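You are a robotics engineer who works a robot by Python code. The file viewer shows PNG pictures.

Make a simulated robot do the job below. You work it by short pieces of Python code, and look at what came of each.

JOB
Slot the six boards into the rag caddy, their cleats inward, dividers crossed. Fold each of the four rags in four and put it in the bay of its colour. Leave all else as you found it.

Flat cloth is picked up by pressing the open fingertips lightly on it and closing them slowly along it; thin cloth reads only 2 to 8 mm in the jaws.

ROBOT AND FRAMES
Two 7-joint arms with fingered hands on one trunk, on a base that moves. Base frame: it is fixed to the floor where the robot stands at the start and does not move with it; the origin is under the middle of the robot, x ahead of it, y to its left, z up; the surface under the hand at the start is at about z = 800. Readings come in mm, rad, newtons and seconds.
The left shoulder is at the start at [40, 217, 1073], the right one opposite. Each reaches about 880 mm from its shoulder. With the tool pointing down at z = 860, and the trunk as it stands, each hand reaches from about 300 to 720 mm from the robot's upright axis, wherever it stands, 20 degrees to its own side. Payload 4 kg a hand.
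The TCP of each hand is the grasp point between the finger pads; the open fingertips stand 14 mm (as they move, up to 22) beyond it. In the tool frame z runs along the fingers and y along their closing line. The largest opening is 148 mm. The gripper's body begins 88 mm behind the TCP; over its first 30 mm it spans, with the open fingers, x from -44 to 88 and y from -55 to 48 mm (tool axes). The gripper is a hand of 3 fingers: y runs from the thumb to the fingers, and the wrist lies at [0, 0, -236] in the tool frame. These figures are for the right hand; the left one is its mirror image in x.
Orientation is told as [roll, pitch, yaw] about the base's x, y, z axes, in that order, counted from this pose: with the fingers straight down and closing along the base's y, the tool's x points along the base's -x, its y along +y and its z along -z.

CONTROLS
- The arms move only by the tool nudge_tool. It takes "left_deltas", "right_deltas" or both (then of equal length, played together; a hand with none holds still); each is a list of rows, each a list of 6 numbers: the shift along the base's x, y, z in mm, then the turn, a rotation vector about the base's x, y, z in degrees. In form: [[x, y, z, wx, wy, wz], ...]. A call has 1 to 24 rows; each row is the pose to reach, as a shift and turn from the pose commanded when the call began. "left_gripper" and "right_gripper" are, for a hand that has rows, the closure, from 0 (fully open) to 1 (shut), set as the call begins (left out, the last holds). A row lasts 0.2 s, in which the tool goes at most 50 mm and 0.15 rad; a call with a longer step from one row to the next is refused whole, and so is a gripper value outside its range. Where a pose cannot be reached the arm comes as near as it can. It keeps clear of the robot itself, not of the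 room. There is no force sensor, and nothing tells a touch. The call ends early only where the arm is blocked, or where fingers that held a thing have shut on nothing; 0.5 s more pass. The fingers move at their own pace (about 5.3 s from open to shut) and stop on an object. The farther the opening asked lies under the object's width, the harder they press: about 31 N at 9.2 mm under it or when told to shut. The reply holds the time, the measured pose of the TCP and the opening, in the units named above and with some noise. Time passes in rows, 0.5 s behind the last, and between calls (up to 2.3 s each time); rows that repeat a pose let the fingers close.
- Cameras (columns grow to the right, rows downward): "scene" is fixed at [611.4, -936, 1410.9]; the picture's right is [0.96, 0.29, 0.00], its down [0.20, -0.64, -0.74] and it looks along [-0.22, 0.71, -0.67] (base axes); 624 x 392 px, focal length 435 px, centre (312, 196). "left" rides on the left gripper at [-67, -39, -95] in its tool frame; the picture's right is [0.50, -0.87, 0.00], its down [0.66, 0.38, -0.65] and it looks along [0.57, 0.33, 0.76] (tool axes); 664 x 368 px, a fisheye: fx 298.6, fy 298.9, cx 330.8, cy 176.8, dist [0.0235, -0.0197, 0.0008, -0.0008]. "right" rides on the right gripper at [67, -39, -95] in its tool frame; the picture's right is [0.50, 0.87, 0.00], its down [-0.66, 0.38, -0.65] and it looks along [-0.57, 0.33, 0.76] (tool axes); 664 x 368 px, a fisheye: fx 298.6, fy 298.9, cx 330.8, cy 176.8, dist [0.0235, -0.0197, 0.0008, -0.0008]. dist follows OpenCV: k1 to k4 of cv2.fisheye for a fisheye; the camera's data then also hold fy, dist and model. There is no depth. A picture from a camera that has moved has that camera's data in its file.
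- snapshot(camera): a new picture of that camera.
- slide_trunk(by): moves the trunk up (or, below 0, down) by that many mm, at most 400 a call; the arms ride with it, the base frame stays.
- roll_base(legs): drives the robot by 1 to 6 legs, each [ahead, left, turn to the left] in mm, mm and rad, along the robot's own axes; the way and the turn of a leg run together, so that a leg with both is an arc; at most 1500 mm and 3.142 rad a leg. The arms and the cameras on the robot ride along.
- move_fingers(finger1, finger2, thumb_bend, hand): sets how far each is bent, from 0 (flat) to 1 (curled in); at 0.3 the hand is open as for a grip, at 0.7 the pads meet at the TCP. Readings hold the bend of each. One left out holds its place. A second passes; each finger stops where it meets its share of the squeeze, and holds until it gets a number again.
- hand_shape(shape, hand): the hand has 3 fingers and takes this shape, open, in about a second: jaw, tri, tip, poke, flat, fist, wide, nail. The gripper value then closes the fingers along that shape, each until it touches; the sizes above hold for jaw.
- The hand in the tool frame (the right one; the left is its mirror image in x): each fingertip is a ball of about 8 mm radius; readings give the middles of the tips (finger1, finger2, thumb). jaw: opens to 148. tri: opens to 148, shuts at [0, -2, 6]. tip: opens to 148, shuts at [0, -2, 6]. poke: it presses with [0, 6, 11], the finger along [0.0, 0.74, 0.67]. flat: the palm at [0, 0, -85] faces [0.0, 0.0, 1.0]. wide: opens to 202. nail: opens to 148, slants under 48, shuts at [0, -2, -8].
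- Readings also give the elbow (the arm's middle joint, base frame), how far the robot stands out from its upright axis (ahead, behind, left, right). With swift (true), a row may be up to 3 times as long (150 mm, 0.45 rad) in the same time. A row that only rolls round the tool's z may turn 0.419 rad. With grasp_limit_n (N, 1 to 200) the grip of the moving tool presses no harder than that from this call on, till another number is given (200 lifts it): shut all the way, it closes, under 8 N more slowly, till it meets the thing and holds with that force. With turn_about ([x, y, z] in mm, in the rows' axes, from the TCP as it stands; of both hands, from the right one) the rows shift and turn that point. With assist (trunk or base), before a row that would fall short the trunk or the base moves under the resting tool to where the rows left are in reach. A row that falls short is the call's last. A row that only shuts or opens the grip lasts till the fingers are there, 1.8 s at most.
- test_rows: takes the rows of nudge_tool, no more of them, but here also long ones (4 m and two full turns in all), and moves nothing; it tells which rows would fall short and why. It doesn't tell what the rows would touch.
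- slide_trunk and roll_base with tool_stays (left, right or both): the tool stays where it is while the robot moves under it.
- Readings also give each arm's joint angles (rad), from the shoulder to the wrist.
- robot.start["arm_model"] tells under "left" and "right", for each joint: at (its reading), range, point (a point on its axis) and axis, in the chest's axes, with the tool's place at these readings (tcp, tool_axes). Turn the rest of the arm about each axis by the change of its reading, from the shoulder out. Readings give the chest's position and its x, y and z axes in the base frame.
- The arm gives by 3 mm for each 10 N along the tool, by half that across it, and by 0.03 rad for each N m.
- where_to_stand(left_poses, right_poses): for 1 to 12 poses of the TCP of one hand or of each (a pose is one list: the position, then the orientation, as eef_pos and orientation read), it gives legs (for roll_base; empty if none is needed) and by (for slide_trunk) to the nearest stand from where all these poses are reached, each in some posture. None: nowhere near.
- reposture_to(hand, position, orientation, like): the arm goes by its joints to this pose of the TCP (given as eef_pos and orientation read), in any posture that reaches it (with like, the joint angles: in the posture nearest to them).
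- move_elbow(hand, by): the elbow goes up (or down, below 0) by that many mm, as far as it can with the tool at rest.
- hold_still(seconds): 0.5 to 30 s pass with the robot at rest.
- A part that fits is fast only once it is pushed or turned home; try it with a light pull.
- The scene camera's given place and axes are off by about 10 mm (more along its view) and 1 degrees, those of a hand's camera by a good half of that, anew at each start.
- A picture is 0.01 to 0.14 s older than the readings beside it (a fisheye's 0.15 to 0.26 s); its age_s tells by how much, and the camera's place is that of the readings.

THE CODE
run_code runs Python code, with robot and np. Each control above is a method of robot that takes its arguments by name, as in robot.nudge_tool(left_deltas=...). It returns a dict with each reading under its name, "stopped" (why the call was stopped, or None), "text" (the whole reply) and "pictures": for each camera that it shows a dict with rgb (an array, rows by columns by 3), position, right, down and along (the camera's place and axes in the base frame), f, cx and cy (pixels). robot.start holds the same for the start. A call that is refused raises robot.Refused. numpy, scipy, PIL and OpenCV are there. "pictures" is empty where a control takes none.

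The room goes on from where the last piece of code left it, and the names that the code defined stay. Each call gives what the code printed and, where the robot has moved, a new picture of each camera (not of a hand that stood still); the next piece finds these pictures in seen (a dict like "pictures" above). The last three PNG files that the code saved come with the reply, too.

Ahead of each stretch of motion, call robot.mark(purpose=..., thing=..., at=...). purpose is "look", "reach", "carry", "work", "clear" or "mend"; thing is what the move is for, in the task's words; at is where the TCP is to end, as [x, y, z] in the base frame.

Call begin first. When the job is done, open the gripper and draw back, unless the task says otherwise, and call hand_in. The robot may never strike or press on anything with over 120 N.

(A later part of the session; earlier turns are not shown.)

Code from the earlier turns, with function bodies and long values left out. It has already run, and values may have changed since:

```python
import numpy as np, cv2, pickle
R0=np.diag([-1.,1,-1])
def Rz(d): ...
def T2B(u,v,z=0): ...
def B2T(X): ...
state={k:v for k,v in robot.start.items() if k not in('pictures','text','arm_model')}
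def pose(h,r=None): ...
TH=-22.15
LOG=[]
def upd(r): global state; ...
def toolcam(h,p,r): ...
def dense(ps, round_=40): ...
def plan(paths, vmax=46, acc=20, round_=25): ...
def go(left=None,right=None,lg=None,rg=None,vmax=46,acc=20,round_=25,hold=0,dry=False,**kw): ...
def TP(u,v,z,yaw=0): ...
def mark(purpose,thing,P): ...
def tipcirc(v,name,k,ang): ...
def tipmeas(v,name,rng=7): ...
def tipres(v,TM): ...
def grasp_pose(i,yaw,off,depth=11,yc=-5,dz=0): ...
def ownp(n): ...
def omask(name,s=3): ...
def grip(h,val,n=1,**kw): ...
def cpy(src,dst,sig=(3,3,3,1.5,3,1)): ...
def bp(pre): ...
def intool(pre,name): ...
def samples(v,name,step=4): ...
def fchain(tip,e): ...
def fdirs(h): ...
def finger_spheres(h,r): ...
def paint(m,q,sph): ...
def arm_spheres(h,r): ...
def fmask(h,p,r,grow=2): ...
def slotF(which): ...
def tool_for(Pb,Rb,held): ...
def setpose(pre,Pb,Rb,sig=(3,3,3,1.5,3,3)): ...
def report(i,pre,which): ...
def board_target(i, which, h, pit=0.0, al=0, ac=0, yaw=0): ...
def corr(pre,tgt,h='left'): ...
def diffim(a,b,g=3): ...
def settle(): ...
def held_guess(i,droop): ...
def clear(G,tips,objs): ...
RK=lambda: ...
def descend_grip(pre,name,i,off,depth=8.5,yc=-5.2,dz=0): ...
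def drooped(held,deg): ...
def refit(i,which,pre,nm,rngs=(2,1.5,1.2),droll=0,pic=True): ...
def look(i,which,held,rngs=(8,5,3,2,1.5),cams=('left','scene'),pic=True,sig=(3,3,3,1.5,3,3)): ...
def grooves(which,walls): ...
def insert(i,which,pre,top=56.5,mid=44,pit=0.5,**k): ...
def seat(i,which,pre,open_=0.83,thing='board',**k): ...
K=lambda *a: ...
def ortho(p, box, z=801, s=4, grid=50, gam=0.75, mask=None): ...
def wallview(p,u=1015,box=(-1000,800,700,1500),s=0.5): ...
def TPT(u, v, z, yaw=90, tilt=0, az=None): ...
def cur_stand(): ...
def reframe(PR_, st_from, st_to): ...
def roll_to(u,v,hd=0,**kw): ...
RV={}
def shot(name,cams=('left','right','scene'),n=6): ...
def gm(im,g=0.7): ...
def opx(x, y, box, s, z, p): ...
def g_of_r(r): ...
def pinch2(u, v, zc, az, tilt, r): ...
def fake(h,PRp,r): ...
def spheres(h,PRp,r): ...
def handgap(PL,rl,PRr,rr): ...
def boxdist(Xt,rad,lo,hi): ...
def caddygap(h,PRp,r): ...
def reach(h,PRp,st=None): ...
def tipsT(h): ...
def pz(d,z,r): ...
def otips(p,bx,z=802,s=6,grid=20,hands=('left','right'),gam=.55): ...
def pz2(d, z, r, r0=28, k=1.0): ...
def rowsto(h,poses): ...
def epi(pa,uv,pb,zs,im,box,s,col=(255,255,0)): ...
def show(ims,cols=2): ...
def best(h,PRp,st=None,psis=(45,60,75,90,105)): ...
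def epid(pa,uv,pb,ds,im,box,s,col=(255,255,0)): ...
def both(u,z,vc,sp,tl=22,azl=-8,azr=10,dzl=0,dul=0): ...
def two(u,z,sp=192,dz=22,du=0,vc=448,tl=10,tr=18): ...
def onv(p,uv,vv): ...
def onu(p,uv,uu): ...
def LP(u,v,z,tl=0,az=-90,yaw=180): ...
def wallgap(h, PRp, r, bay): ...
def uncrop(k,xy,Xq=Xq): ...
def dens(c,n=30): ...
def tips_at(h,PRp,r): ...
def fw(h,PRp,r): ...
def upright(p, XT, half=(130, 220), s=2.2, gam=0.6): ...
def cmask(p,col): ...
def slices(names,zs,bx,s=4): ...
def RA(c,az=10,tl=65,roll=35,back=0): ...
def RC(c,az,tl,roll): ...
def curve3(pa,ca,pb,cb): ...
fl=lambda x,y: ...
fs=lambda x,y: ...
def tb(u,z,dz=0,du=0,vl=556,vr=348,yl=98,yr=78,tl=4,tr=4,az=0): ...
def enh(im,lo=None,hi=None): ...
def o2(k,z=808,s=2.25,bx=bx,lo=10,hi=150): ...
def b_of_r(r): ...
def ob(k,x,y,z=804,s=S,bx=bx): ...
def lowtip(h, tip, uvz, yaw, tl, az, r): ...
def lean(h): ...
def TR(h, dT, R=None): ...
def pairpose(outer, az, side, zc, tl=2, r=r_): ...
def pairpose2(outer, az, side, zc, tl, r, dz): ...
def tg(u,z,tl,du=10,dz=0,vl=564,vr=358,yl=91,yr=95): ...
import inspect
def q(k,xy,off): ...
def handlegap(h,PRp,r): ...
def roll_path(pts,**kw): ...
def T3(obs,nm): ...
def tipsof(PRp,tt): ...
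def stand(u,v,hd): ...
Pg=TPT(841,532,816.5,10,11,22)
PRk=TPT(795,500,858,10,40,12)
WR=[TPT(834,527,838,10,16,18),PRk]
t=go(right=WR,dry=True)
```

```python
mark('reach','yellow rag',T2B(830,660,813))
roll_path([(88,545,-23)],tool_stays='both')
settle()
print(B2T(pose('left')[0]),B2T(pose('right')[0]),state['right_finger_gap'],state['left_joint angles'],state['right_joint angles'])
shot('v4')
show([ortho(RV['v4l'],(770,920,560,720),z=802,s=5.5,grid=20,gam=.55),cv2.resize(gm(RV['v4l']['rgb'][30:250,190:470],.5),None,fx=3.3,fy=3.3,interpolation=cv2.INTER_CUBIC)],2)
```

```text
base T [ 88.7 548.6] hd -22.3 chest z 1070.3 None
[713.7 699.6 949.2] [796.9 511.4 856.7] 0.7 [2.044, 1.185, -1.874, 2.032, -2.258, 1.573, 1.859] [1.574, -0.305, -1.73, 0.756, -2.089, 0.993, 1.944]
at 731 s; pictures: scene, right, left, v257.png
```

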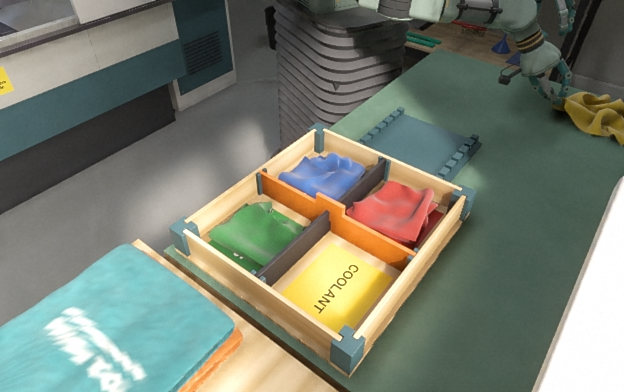

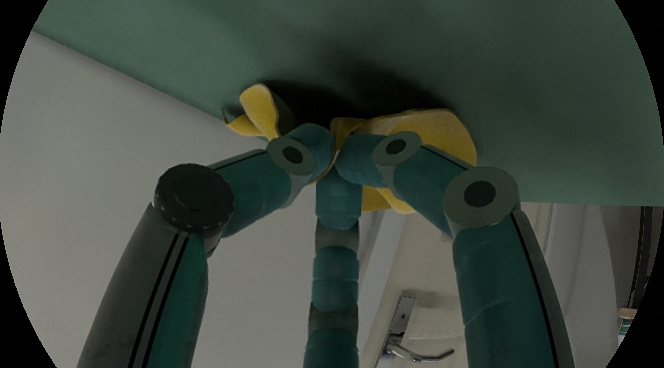

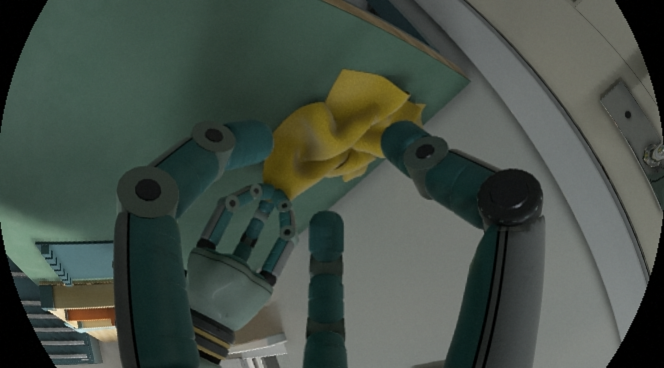

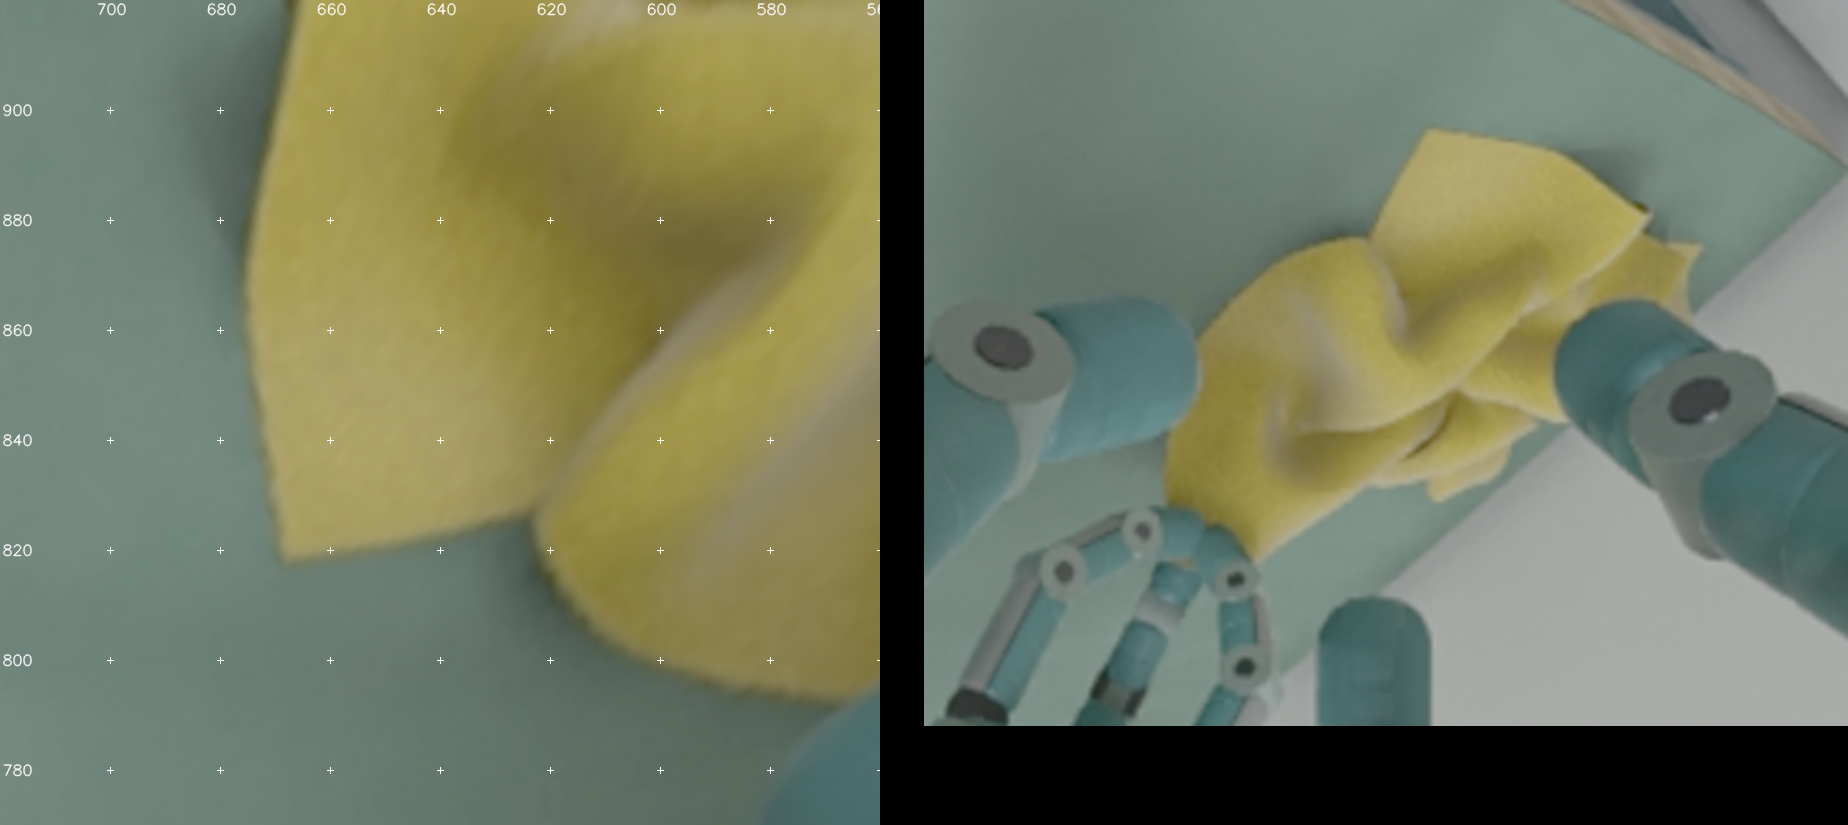

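```python
PLg=pairpose2((813,645.8),99,1,805.6,5,34,0.6); PLh=(PLg[0]+np.array([0,0,32.]),PLg[1])
print(B2T(PLg[0]),tips_at('left',PLg,34),reach('left',PLg),handgap(PLg,34,pose('right'),8),state['left_fingertips'])
WL=[TPT(800,672,890,178,10,10),PLh]
t=go(left=WL,dry=True)
if 'every row' in t:
    mark('reach','yellow rag',PLg[0])
    go(left=WL,vmax=40,acc=14,hold=2)
    print(tipsT('left'),state['left_fingertips'])
    shot('v5',('left',))
    show([otips(RV['v5l'],(780,910,600,720),z=802,s=7,grid=20,hands=('left',)),cv2.resize(gm(RV['v5l']['rgb'][:260,150:520],.5),None,fx=2.5,fy=2.5,interpolation=cv2.INTER_CUBIC)],2)
```

```text
[839.4 666.6 812.8] [[813.  645.8 805. ]
 [871.2 655.  805.6]
 [834.1 700.6 809.7]] 637.7517933921142 72.88011271712585 [[-29.1, 16.8, 5.2], [29.6, 16.8, 6.4], [-0.2, -33.6, 6.2]]
8 rows; every row is in reach
left fingertips at the last pose, as now bent (base frame): [[996.0, 290.0, 838.0], [1052.0, 276.0, 838.0], [1035.0, 332.0, 842.0]]
left rows 11 T [838.5 663.5 845.1] err [-2.  -2.5  0.3] [0.18, -0.15, -0.17] gap 51.4 q [1.69, 0.49, -1.93, 0.6, -1.93, 1.84, 1.61]
[[812.3 643.  838. ]
 [870.3 652.1 837.6]
 [833.1 697.1 842. ]] [[-29.1, 16.8, 5.2], [29.6, 16.8, 6.4], [-0.2, -33.6, 6.2]]
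at 735 s; pictures: scene, left, v258.png
```

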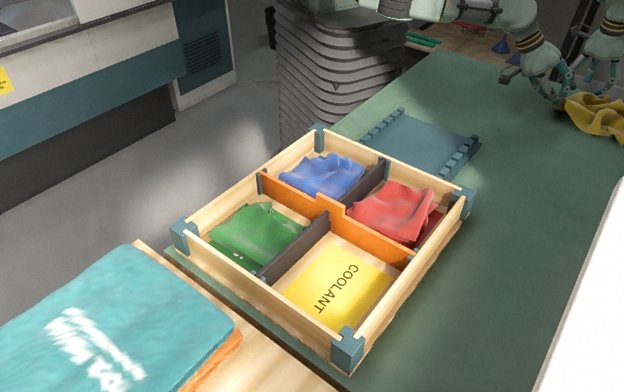

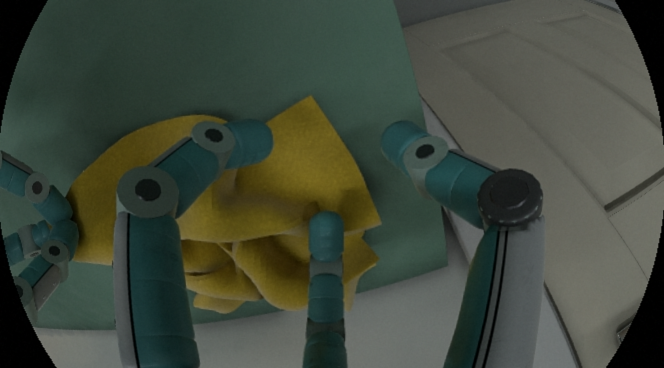

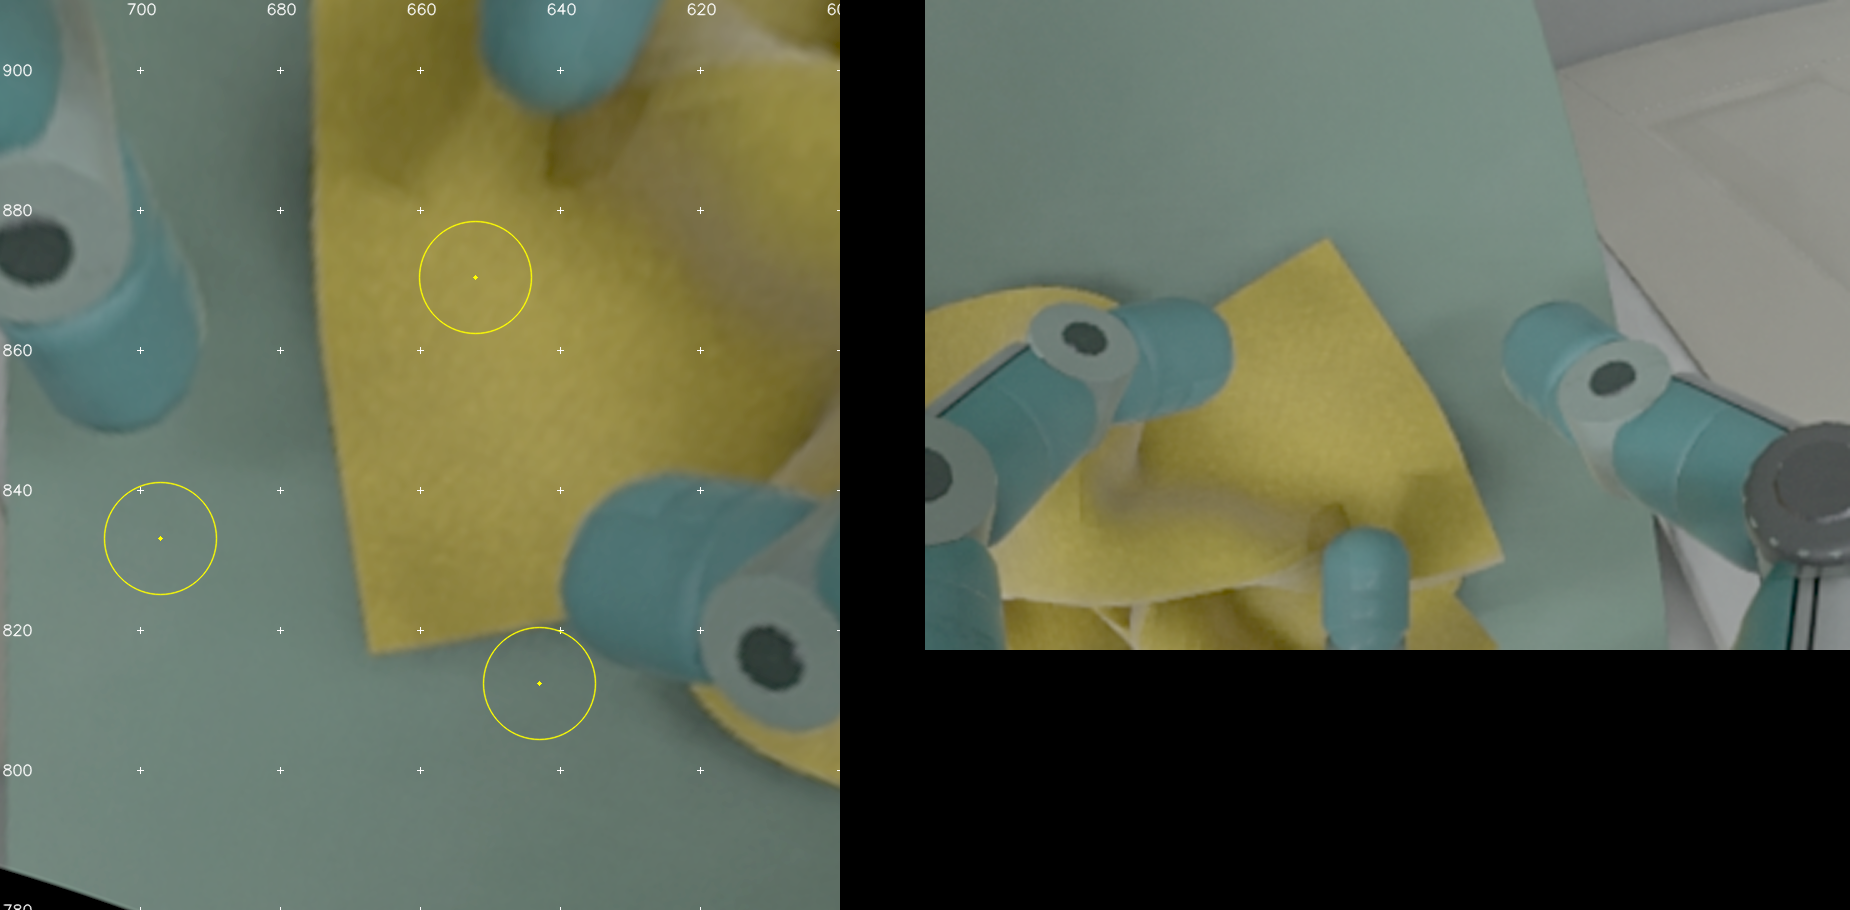

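```python
PLg=pairpose2((811.5,644.8),99,1,805.8,5,34,1.1)
mark('reach','yellow rag',PLg[0])
go(left=[PLg],vmax=20,acc=10,hold=2)
print(tipsT('left'),state['left_fingertips'])
shot('v6',('left',))
mark('work','yellow rag',pose('left')[0])
upd(robot.move_fingers(finger1=0.64,finger2=0.64,hand='left'))
print(tipsT('left'),state['left_fingertips'])
shot('v7',('left',))
show([cv2.resize(gm(RV[k]['rgb'][40:260,200:480],.5),None,fx=3.3,fy=3.3,interpolation=cv2.INTER_CUBIC) for k in ('v6l','v7l')],2)
```

```text
left rows 5 T [837.9 665.6 816.4] err [0.  0.  3.7] [-0.44, 0.2, 0.33] gap 52.1 q [1.64, 0.51, -1.9, 0.62, -1.92, 1.78, 1.66]
[[811.5 645.3 809.4]
 [870.6 653.6 809.7]
 [832.2 699.1 812.9]] [[-29.4, 16.2, 5.2], [30.2, 17.7, 5.8], [-0.2, -33.6, 6.2]]
[[819.  648.4 808.4]
 [854.6 657.5 811.3]
 [831.  697.1 814.2]] [[-20.0, 12.8, 8.5], [16.7, 9.4, 6.2], [-0.2, -33.6, 6.2]]
at 737 s; pictures: scene, left, v259.png
```

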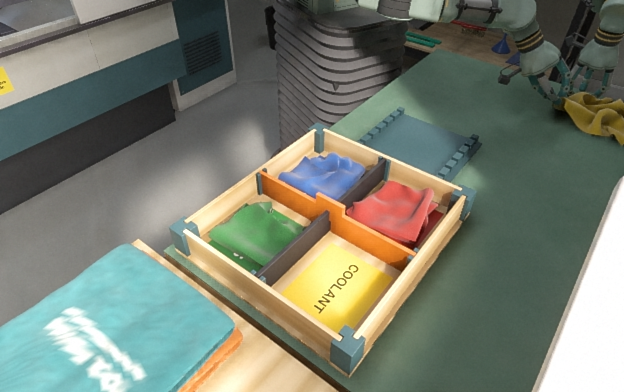

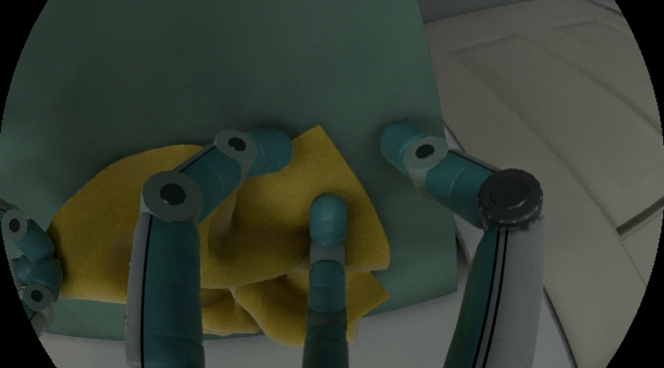

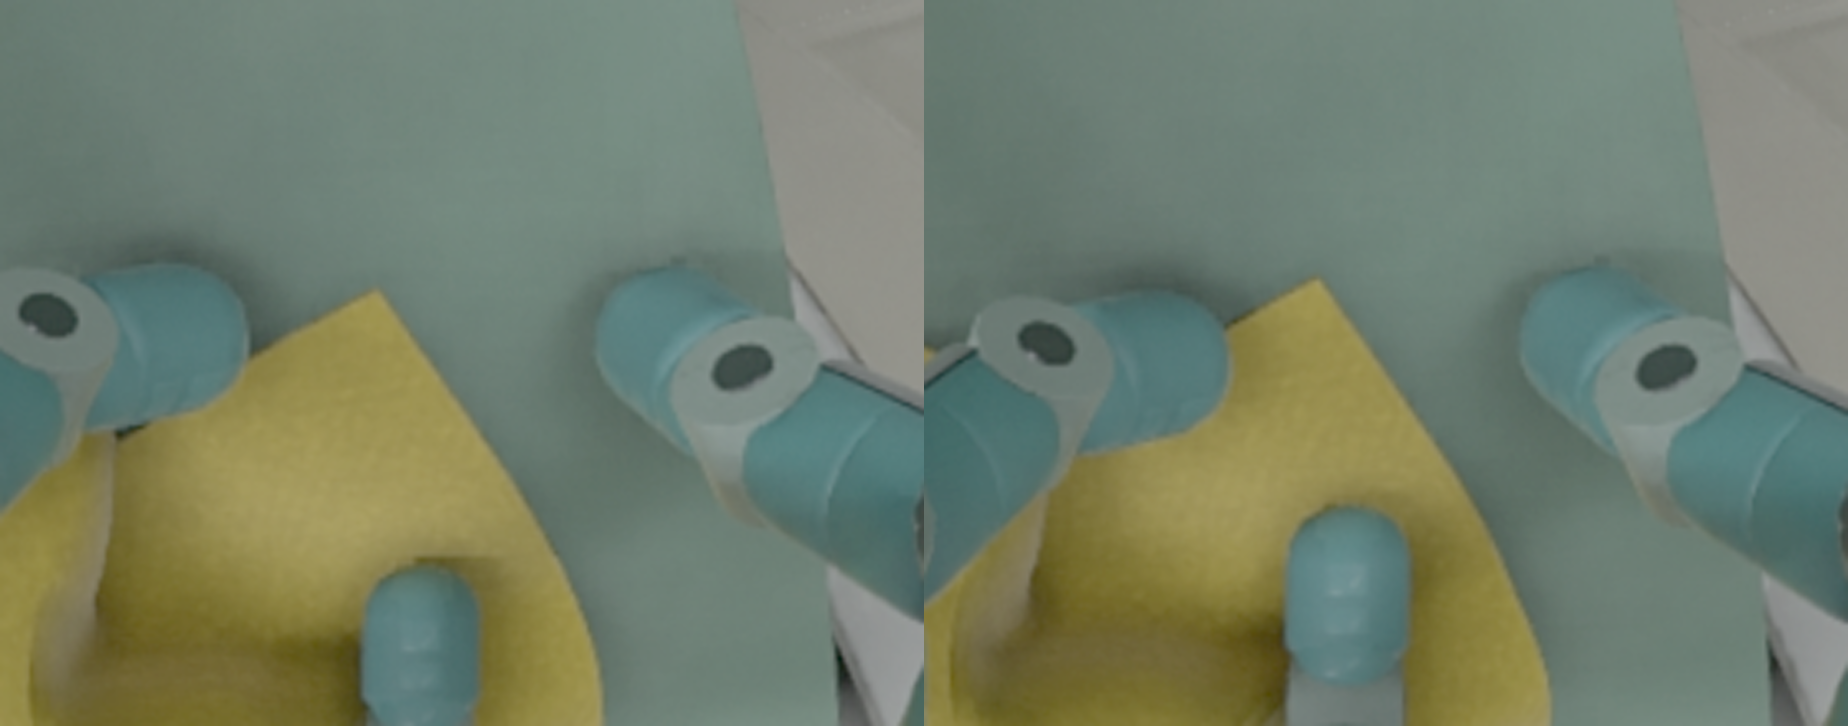

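```python
from scipy.spatial.transform import Rotation as Rot
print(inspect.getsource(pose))
def tipsE(e,h):
    P=np.array(e[h+'_eef_pos']); R=Rot.from_euler('xyz',e[h+'_orientation']).as_matrix()@R0
    return B2T(np.array(e[h+'_fingertips'])@R.T+P)
for i,e in enumerate(LOG):
    if 560<e['time']<640:
        for h in ('left','right'):
            if e[h+'_eef_pos'][2]<822: print(i,round(e['time']),h,tipsE(e,h).round(1).tolist(),e[h+'_fingertips'],e[h+'_bend'])
```

```text
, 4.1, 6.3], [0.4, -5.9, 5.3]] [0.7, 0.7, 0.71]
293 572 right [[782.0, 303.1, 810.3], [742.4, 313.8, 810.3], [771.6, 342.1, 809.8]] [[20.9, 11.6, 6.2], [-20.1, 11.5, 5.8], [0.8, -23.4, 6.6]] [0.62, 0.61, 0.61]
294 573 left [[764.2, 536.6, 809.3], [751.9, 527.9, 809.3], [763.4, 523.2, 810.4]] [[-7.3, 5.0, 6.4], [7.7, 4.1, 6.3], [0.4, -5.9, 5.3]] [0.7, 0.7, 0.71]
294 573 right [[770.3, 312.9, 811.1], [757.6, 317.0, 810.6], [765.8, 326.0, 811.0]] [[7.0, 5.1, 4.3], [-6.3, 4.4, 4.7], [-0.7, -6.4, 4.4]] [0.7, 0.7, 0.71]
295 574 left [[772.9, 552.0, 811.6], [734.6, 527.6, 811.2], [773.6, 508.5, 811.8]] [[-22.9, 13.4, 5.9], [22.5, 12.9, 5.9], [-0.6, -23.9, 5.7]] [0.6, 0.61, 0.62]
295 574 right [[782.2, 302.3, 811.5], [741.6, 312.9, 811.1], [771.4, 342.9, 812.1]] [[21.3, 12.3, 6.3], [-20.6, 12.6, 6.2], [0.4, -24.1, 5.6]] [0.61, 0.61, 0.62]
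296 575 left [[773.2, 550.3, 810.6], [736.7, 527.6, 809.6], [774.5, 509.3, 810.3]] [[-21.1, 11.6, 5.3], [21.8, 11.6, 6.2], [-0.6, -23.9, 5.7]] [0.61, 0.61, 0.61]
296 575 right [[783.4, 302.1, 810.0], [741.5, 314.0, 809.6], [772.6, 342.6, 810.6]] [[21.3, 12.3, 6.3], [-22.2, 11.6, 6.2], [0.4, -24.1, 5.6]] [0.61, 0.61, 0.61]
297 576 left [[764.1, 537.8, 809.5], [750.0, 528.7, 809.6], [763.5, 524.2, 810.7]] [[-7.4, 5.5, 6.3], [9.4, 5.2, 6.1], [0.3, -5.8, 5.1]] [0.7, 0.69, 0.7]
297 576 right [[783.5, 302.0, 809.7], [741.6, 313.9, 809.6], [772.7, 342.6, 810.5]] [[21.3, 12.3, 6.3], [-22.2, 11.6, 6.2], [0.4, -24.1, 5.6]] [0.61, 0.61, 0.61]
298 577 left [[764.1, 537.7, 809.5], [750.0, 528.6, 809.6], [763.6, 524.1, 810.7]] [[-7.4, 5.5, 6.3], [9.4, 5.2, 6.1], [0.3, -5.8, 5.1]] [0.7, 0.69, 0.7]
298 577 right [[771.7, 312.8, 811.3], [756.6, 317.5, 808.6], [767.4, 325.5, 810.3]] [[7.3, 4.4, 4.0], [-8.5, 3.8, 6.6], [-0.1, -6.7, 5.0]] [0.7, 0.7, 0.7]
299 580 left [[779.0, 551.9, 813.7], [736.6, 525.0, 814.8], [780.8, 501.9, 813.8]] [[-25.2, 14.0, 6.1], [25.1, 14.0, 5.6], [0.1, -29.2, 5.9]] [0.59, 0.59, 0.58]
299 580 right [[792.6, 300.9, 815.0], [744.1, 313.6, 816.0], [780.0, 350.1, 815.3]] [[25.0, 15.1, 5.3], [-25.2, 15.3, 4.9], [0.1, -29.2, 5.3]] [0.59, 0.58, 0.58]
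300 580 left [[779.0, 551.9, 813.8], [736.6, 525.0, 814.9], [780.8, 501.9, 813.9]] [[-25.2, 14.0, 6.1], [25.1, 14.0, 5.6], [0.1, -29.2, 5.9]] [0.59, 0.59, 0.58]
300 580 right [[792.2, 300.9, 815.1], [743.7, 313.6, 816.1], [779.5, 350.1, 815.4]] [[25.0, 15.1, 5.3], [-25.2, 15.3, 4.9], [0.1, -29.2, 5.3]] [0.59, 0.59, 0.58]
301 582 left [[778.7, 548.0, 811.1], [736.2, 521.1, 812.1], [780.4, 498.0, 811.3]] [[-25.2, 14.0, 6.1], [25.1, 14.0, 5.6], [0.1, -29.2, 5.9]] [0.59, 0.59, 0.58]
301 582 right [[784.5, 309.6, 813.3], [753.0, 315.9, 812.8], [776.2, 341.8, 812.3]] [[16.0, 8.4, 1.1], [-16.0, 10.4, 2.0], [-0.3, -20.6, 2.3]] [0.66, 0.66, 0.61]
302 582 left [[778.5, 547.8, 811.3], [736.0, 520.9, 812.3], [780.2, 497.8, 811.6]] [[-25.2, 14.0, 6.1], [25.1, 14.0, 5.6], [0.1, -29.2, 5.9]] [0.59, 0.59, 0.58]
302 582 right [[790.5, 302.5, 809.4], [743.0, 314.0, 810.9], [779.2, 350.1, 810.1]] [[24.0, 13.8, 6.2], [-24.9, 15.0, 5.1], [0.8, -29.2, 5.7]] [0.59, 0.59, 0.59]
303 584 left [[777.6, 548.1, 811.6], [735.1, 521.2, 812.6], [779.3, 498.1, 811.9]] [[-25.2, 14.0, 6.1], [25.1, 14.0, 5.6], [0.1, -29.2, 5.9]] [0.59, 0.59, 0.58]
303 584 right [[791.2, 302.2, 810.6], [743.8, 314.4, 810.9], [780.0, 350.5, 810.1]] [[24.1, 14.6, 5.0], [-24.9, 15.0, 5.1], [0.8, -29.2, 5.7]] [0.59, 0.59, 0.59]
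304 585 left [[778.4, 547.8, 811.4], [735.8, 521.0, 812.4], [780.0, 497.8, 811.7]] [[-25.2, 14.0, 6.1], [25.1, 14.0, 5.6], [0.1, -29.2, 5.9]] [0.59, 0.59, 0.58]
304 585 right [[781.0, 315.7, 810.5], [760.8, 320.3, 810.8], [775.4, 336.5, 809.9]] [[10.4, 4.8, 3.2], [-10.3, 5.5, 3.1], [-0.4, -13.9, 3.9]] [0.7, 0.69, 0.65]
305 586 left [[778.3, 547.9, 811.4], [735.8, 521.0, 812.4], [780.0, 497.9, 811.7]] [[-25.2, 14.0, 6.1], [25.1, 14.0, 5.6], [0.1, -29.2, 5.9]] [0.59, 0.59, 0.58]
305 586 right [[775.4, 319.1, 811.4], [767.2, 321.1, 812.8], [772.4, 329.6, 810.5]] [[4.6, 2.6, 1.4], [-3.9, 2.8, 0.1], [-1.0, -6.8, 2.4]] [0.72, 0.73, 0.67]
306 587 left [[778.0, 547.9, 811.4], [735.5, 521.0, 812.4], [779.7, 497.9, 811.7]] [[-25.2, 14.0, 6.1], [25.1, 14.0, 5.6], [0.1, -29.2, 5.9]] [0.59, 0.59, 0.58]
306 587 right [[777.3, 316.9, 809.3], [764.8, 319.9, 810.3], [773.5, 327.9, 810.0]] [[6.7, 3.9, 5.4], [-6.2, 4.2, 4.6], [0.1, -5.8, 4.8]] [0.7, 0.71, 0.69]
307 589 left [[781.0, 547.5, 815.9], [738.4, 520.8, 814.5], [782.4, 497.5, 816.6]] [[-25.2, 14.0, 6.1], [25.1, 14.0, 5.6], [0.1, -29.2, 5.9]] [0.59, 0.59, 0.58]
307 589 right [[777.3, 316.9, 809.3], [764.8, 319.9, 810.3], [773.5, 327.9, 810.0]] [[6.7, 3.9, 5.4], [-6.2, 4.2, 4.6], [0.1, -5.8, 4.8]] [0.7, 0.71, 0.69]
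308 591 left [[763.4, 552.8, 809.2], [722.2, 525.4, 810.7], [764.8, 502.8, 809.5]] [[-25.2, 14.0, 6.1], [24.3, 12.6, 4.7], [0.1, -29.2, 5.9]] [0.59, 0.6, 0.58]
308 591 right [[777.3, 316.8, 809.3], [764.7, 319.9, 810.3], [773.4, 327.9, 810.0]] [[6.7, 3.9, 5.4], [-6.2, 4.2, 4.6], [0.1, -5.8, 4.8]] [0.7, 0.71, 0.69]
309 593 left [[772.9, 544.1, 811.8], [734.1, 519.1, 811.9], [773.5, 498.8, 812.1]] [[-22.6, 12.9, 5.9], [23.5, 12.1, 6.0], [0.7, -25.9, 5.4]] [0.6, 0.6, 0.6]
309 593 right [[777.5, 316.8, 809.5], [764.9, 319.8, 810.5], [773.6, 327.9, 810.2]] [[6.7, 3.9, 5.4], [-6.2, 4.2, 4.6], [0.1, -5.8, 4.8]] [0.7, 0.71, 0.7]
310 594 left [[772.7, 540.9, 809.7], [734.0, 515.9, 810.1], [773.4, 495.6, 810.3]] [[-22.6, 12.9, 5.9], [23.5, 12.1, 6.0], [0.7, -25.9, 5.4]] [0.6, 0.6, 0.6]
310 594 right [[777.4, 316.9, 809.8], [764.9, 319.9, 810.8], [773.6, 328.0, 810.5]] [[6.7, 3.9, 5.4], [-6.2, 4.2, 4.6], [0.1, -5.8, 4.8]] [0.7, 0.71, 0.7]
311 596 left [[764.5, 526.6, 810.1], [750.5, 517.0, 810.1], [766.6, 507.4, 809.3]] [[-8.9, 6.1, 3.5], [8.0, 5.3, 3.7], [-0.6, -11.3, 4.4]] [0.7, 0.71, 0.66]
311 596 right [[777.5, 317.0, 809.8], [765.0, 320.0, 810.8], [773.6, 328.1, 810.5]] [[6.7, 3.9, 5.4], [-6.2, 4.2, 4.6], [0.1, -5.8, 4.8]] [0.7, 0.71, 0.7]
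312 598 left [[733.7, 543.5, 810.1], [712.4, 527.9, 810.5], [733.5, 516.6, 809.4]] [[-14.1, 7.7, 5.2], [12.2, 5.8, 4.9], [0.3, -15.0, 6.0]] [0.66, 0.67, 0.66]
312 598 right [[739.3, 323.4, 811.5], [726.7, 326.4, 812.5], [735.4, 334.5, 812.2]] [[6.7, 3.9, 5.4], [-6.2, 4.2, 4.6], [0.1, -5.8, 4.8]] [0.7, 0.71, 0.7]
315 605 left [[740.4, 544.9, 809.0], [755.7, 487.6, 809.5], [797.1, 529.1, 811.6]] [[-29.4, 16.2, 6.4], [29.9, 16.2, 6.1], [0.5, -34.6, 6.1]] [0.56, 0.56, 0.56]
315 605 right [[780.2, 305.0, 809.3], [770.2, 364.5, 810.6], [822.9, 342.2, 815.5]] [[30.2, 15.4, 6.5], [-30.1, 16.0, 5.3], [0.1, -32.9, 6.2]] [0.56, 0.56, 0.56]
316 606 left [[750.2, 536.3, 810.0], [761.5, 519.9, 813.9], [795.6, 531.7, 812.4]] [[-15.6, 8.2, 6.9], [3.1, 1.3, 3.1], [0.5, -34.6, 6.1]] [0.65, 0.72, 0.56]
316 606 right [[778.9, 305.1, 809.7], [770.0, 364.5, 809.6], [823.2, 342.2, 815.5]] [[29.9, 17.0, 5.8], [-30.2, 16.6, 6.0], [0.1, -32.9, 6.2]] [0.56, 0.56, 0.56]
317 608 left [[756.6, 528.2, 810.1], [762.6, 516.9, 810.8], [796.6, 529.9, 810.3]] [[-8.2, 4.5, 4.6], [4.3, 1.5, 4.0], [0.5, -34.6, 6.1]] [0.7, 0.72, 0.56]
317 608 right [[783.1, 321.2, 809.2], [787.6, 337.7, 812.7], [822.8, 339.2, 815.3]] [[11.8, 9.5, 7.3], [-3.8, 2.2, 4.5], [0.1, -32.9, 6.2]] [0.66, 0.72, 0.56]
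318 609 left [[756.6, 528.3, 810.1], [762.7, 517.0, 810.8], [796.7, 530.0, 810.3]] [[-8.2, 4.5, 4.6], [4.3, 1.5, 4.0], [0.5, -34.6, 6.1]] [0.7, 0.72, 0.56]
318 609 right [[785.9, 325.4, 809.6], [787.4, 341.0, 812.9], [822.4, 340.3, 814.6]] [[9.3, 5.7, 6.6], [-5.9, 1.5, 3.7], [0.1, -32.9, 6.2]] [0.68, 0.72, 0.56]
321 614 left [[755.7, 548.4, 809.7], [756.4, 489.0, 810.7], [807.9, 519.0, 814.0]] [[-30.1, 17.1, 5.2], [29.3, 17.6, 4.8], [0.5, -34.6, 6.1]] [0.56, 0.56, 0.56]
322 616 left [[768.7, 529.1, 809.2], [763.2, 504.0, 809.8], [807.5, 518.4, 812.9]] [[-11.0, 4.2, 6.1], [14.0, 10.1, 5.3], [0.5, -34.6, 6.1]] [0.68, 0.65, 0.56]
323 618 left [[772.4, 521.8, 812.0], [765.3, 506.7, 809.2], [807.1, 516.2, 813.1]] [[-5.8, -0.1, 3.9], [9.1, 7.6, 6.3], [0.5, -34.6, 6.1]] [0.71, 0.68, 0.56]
at 737 s; pictures: none, as the robot has not moved
```

```python
w=(Rz(TH+99)@np.array([1.,0,0]))*0.85
mark('mend','yellow rag',pose('left')[0])
upd(robot.nudge_tool(left_deltas=[[0,0,0]+w.tolist()]*3,left_gripper=float(g_of_r(35))))
print(tipsT('left'),state['left_fingertips'],state['left_bend'])
shot('v8',('left',))
show([otips(RV['v8l'],(780,910,600,720),z=802,s=7,grid=20,hands=('left',)),cv2.resize(gm(RV['v8l']['rgb'][40:260,200:480],.5),None,fx=3.3,fy=3.3,interpolation=cv2.INTER_CUBIC)],2)
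```

```text
[[804.8 641.8 810.2]
 [869.9 654.9 809.7]
 [830.9 700.4 813.6]] [[-35.8, 19.1, 4.8], [30.6, 16.9, 5.6], [-0.5, -34.5, 5.8]] [0.52, 0.56, 0.56]
at 738 s; pictures: scene, left, v260.png
```

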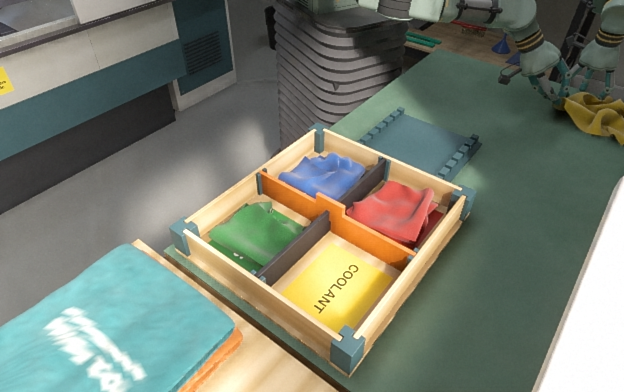

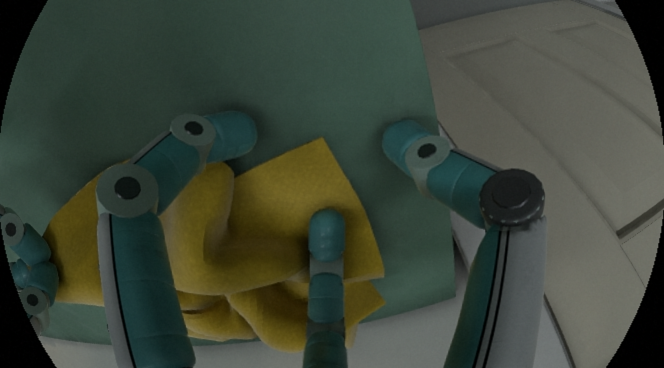

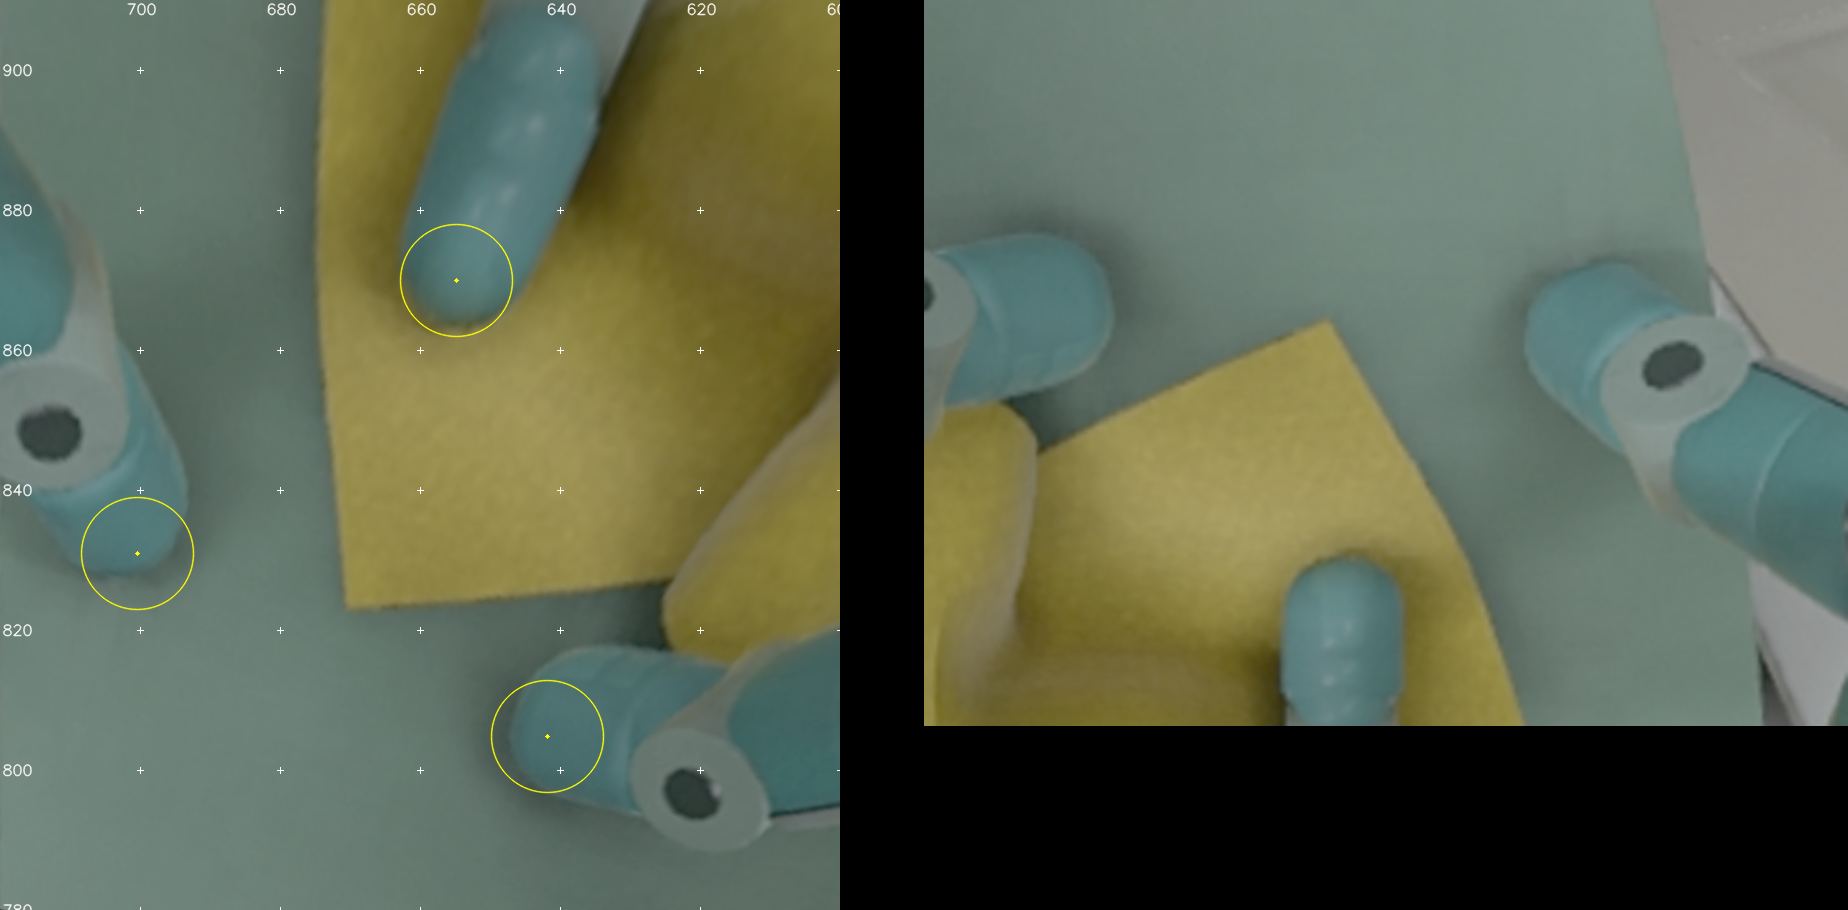

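```python
mark('work','yellow rag',pose('left')[0])
upd(robot.move_fingers(finger1=0.645,finger2=0.60,hand='left'))
print(tipsT('left'),state['left_fingertips'])
shot('v9',('left',))
show([otips(RV['v9l'],(780,910,600,720),z=802,s=7,grid=20,hands=('left',)),cv2.resize(gm(RV['v9l']['rgb'][40:260,200:480],.5),None,fx=3.3,fy=3.3,interpolation=cv2.INTER_CUBIC)],2)
```

```text
[[808.  642.6 809.7]
 [859.9 655.8 812.3]
 [829.6 698.4 816. ]] [[-30.7, 17.5, 8.7], [22.6, 12.5, 5.9], [-0.5, -34.5, 5.8]]
at 739 s; pictures: scene, left, v261.png
```

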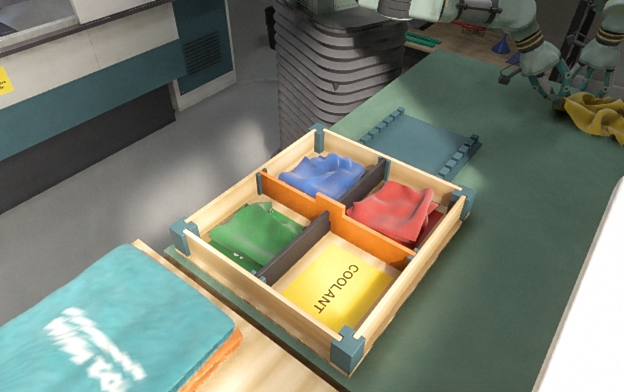

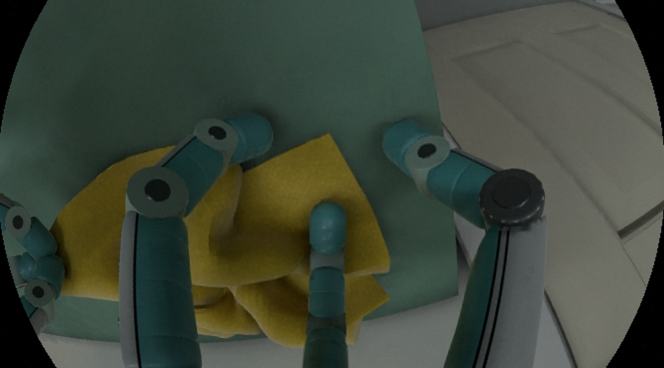

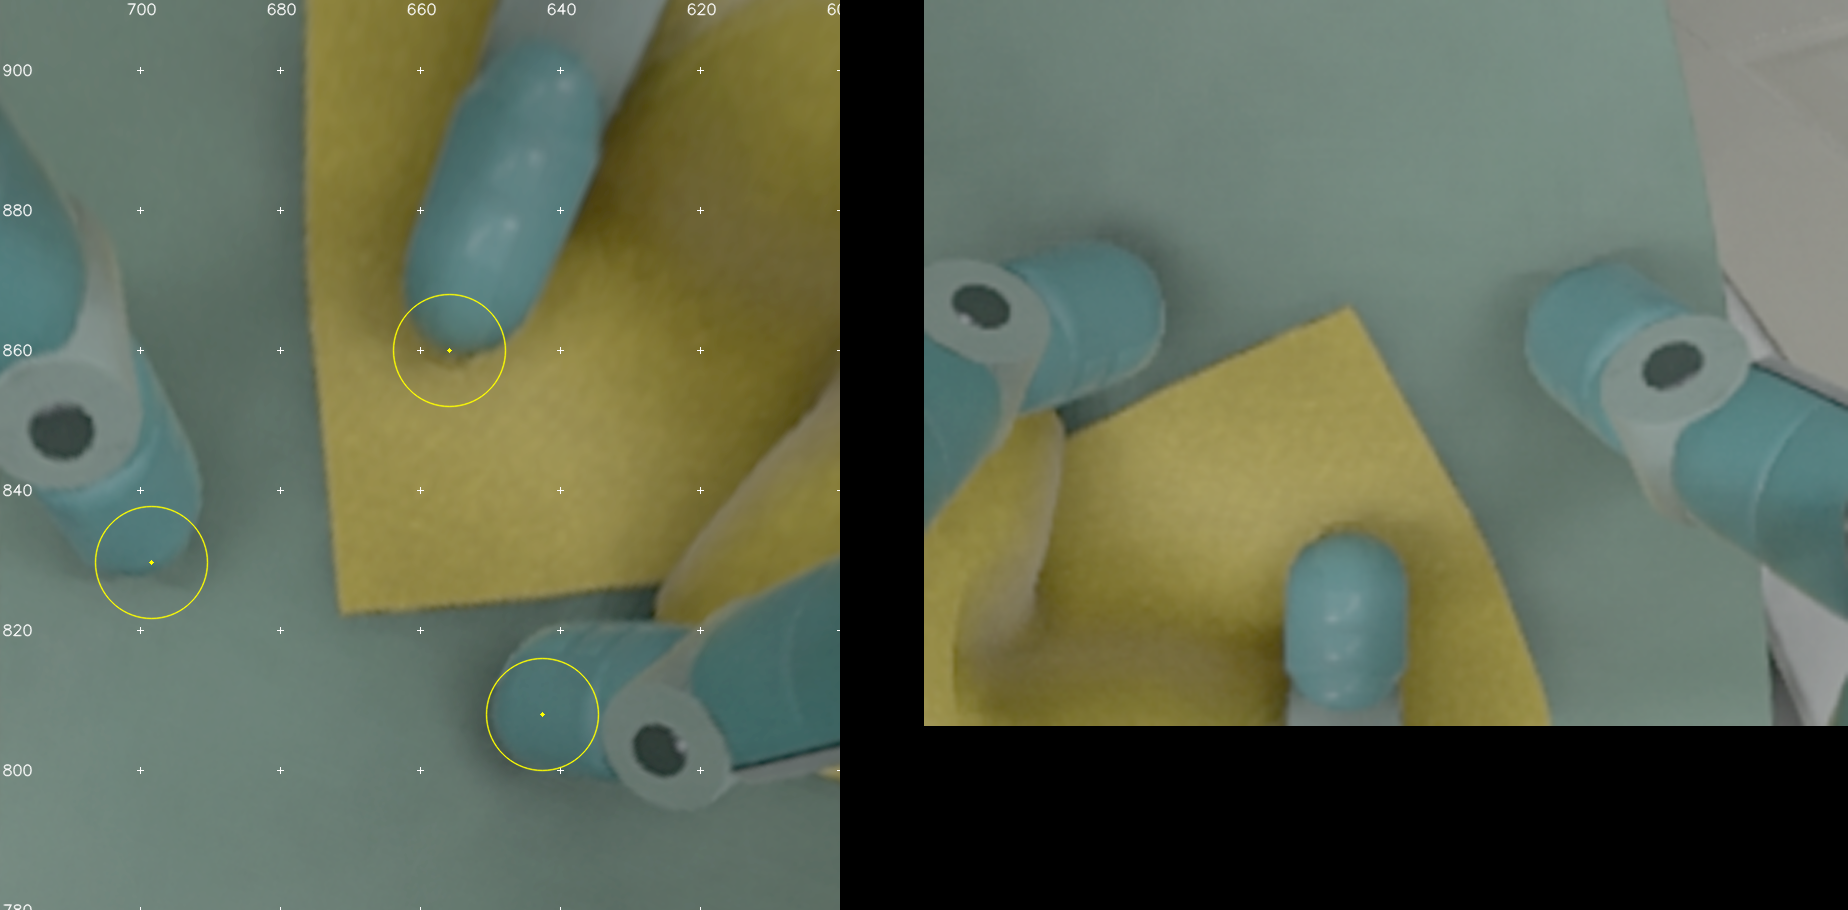

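```python
Pg=TPT(842,633.5,812.5,184,2,10)
print(reach('left',Pg),handgap(Pg,34,pose('right'),8),tipsof(Pg,[[-8.4,5.3,5.7],[7.5,4.6,6.0],[0,-60,6]]).round(1).tolist())
mark('mend','yellow rag',Pg[0])
upd(robot.nudge_tool(left_deltas=[[0,0,12,0,0,0],[0,0,26,0,0,0]]))
upd(robot.move_fingers(finger1=0.69,finger2=0.69,thumb_bend=float(b_of_r(58)),hand='left'))
print(tipsT('left'),state['left_fingertips'])
shot('w0',('left',))
show([otips(RV['w0l'],(780,910,600,720),z=802,s=7,grid=20,hands=('left',)),cv2.resize(gm(RV['w0l']['rgb'][40:260,200:480],.5),None,fx=3.3,fy=3.3,interpolation=cv2.INTER_CUBIC)],2)
```

```text
634.5641056265289 50.91587479160462 [[834.2, 627.7, 806.5], [850.0, 629.5, 806.7], [838.0, 693.4, 806.7]]
[[831.4 660.2 831.9]
 [848.  663.  832.6]
 [828.6 723.3 838.2]] [[-7.7, 5.4, 6.5], [9.2, 5.3, 5.9], [-0.2, -57.6, 5.7]]
at 741 s; pictures: scene, left, v262.png
```

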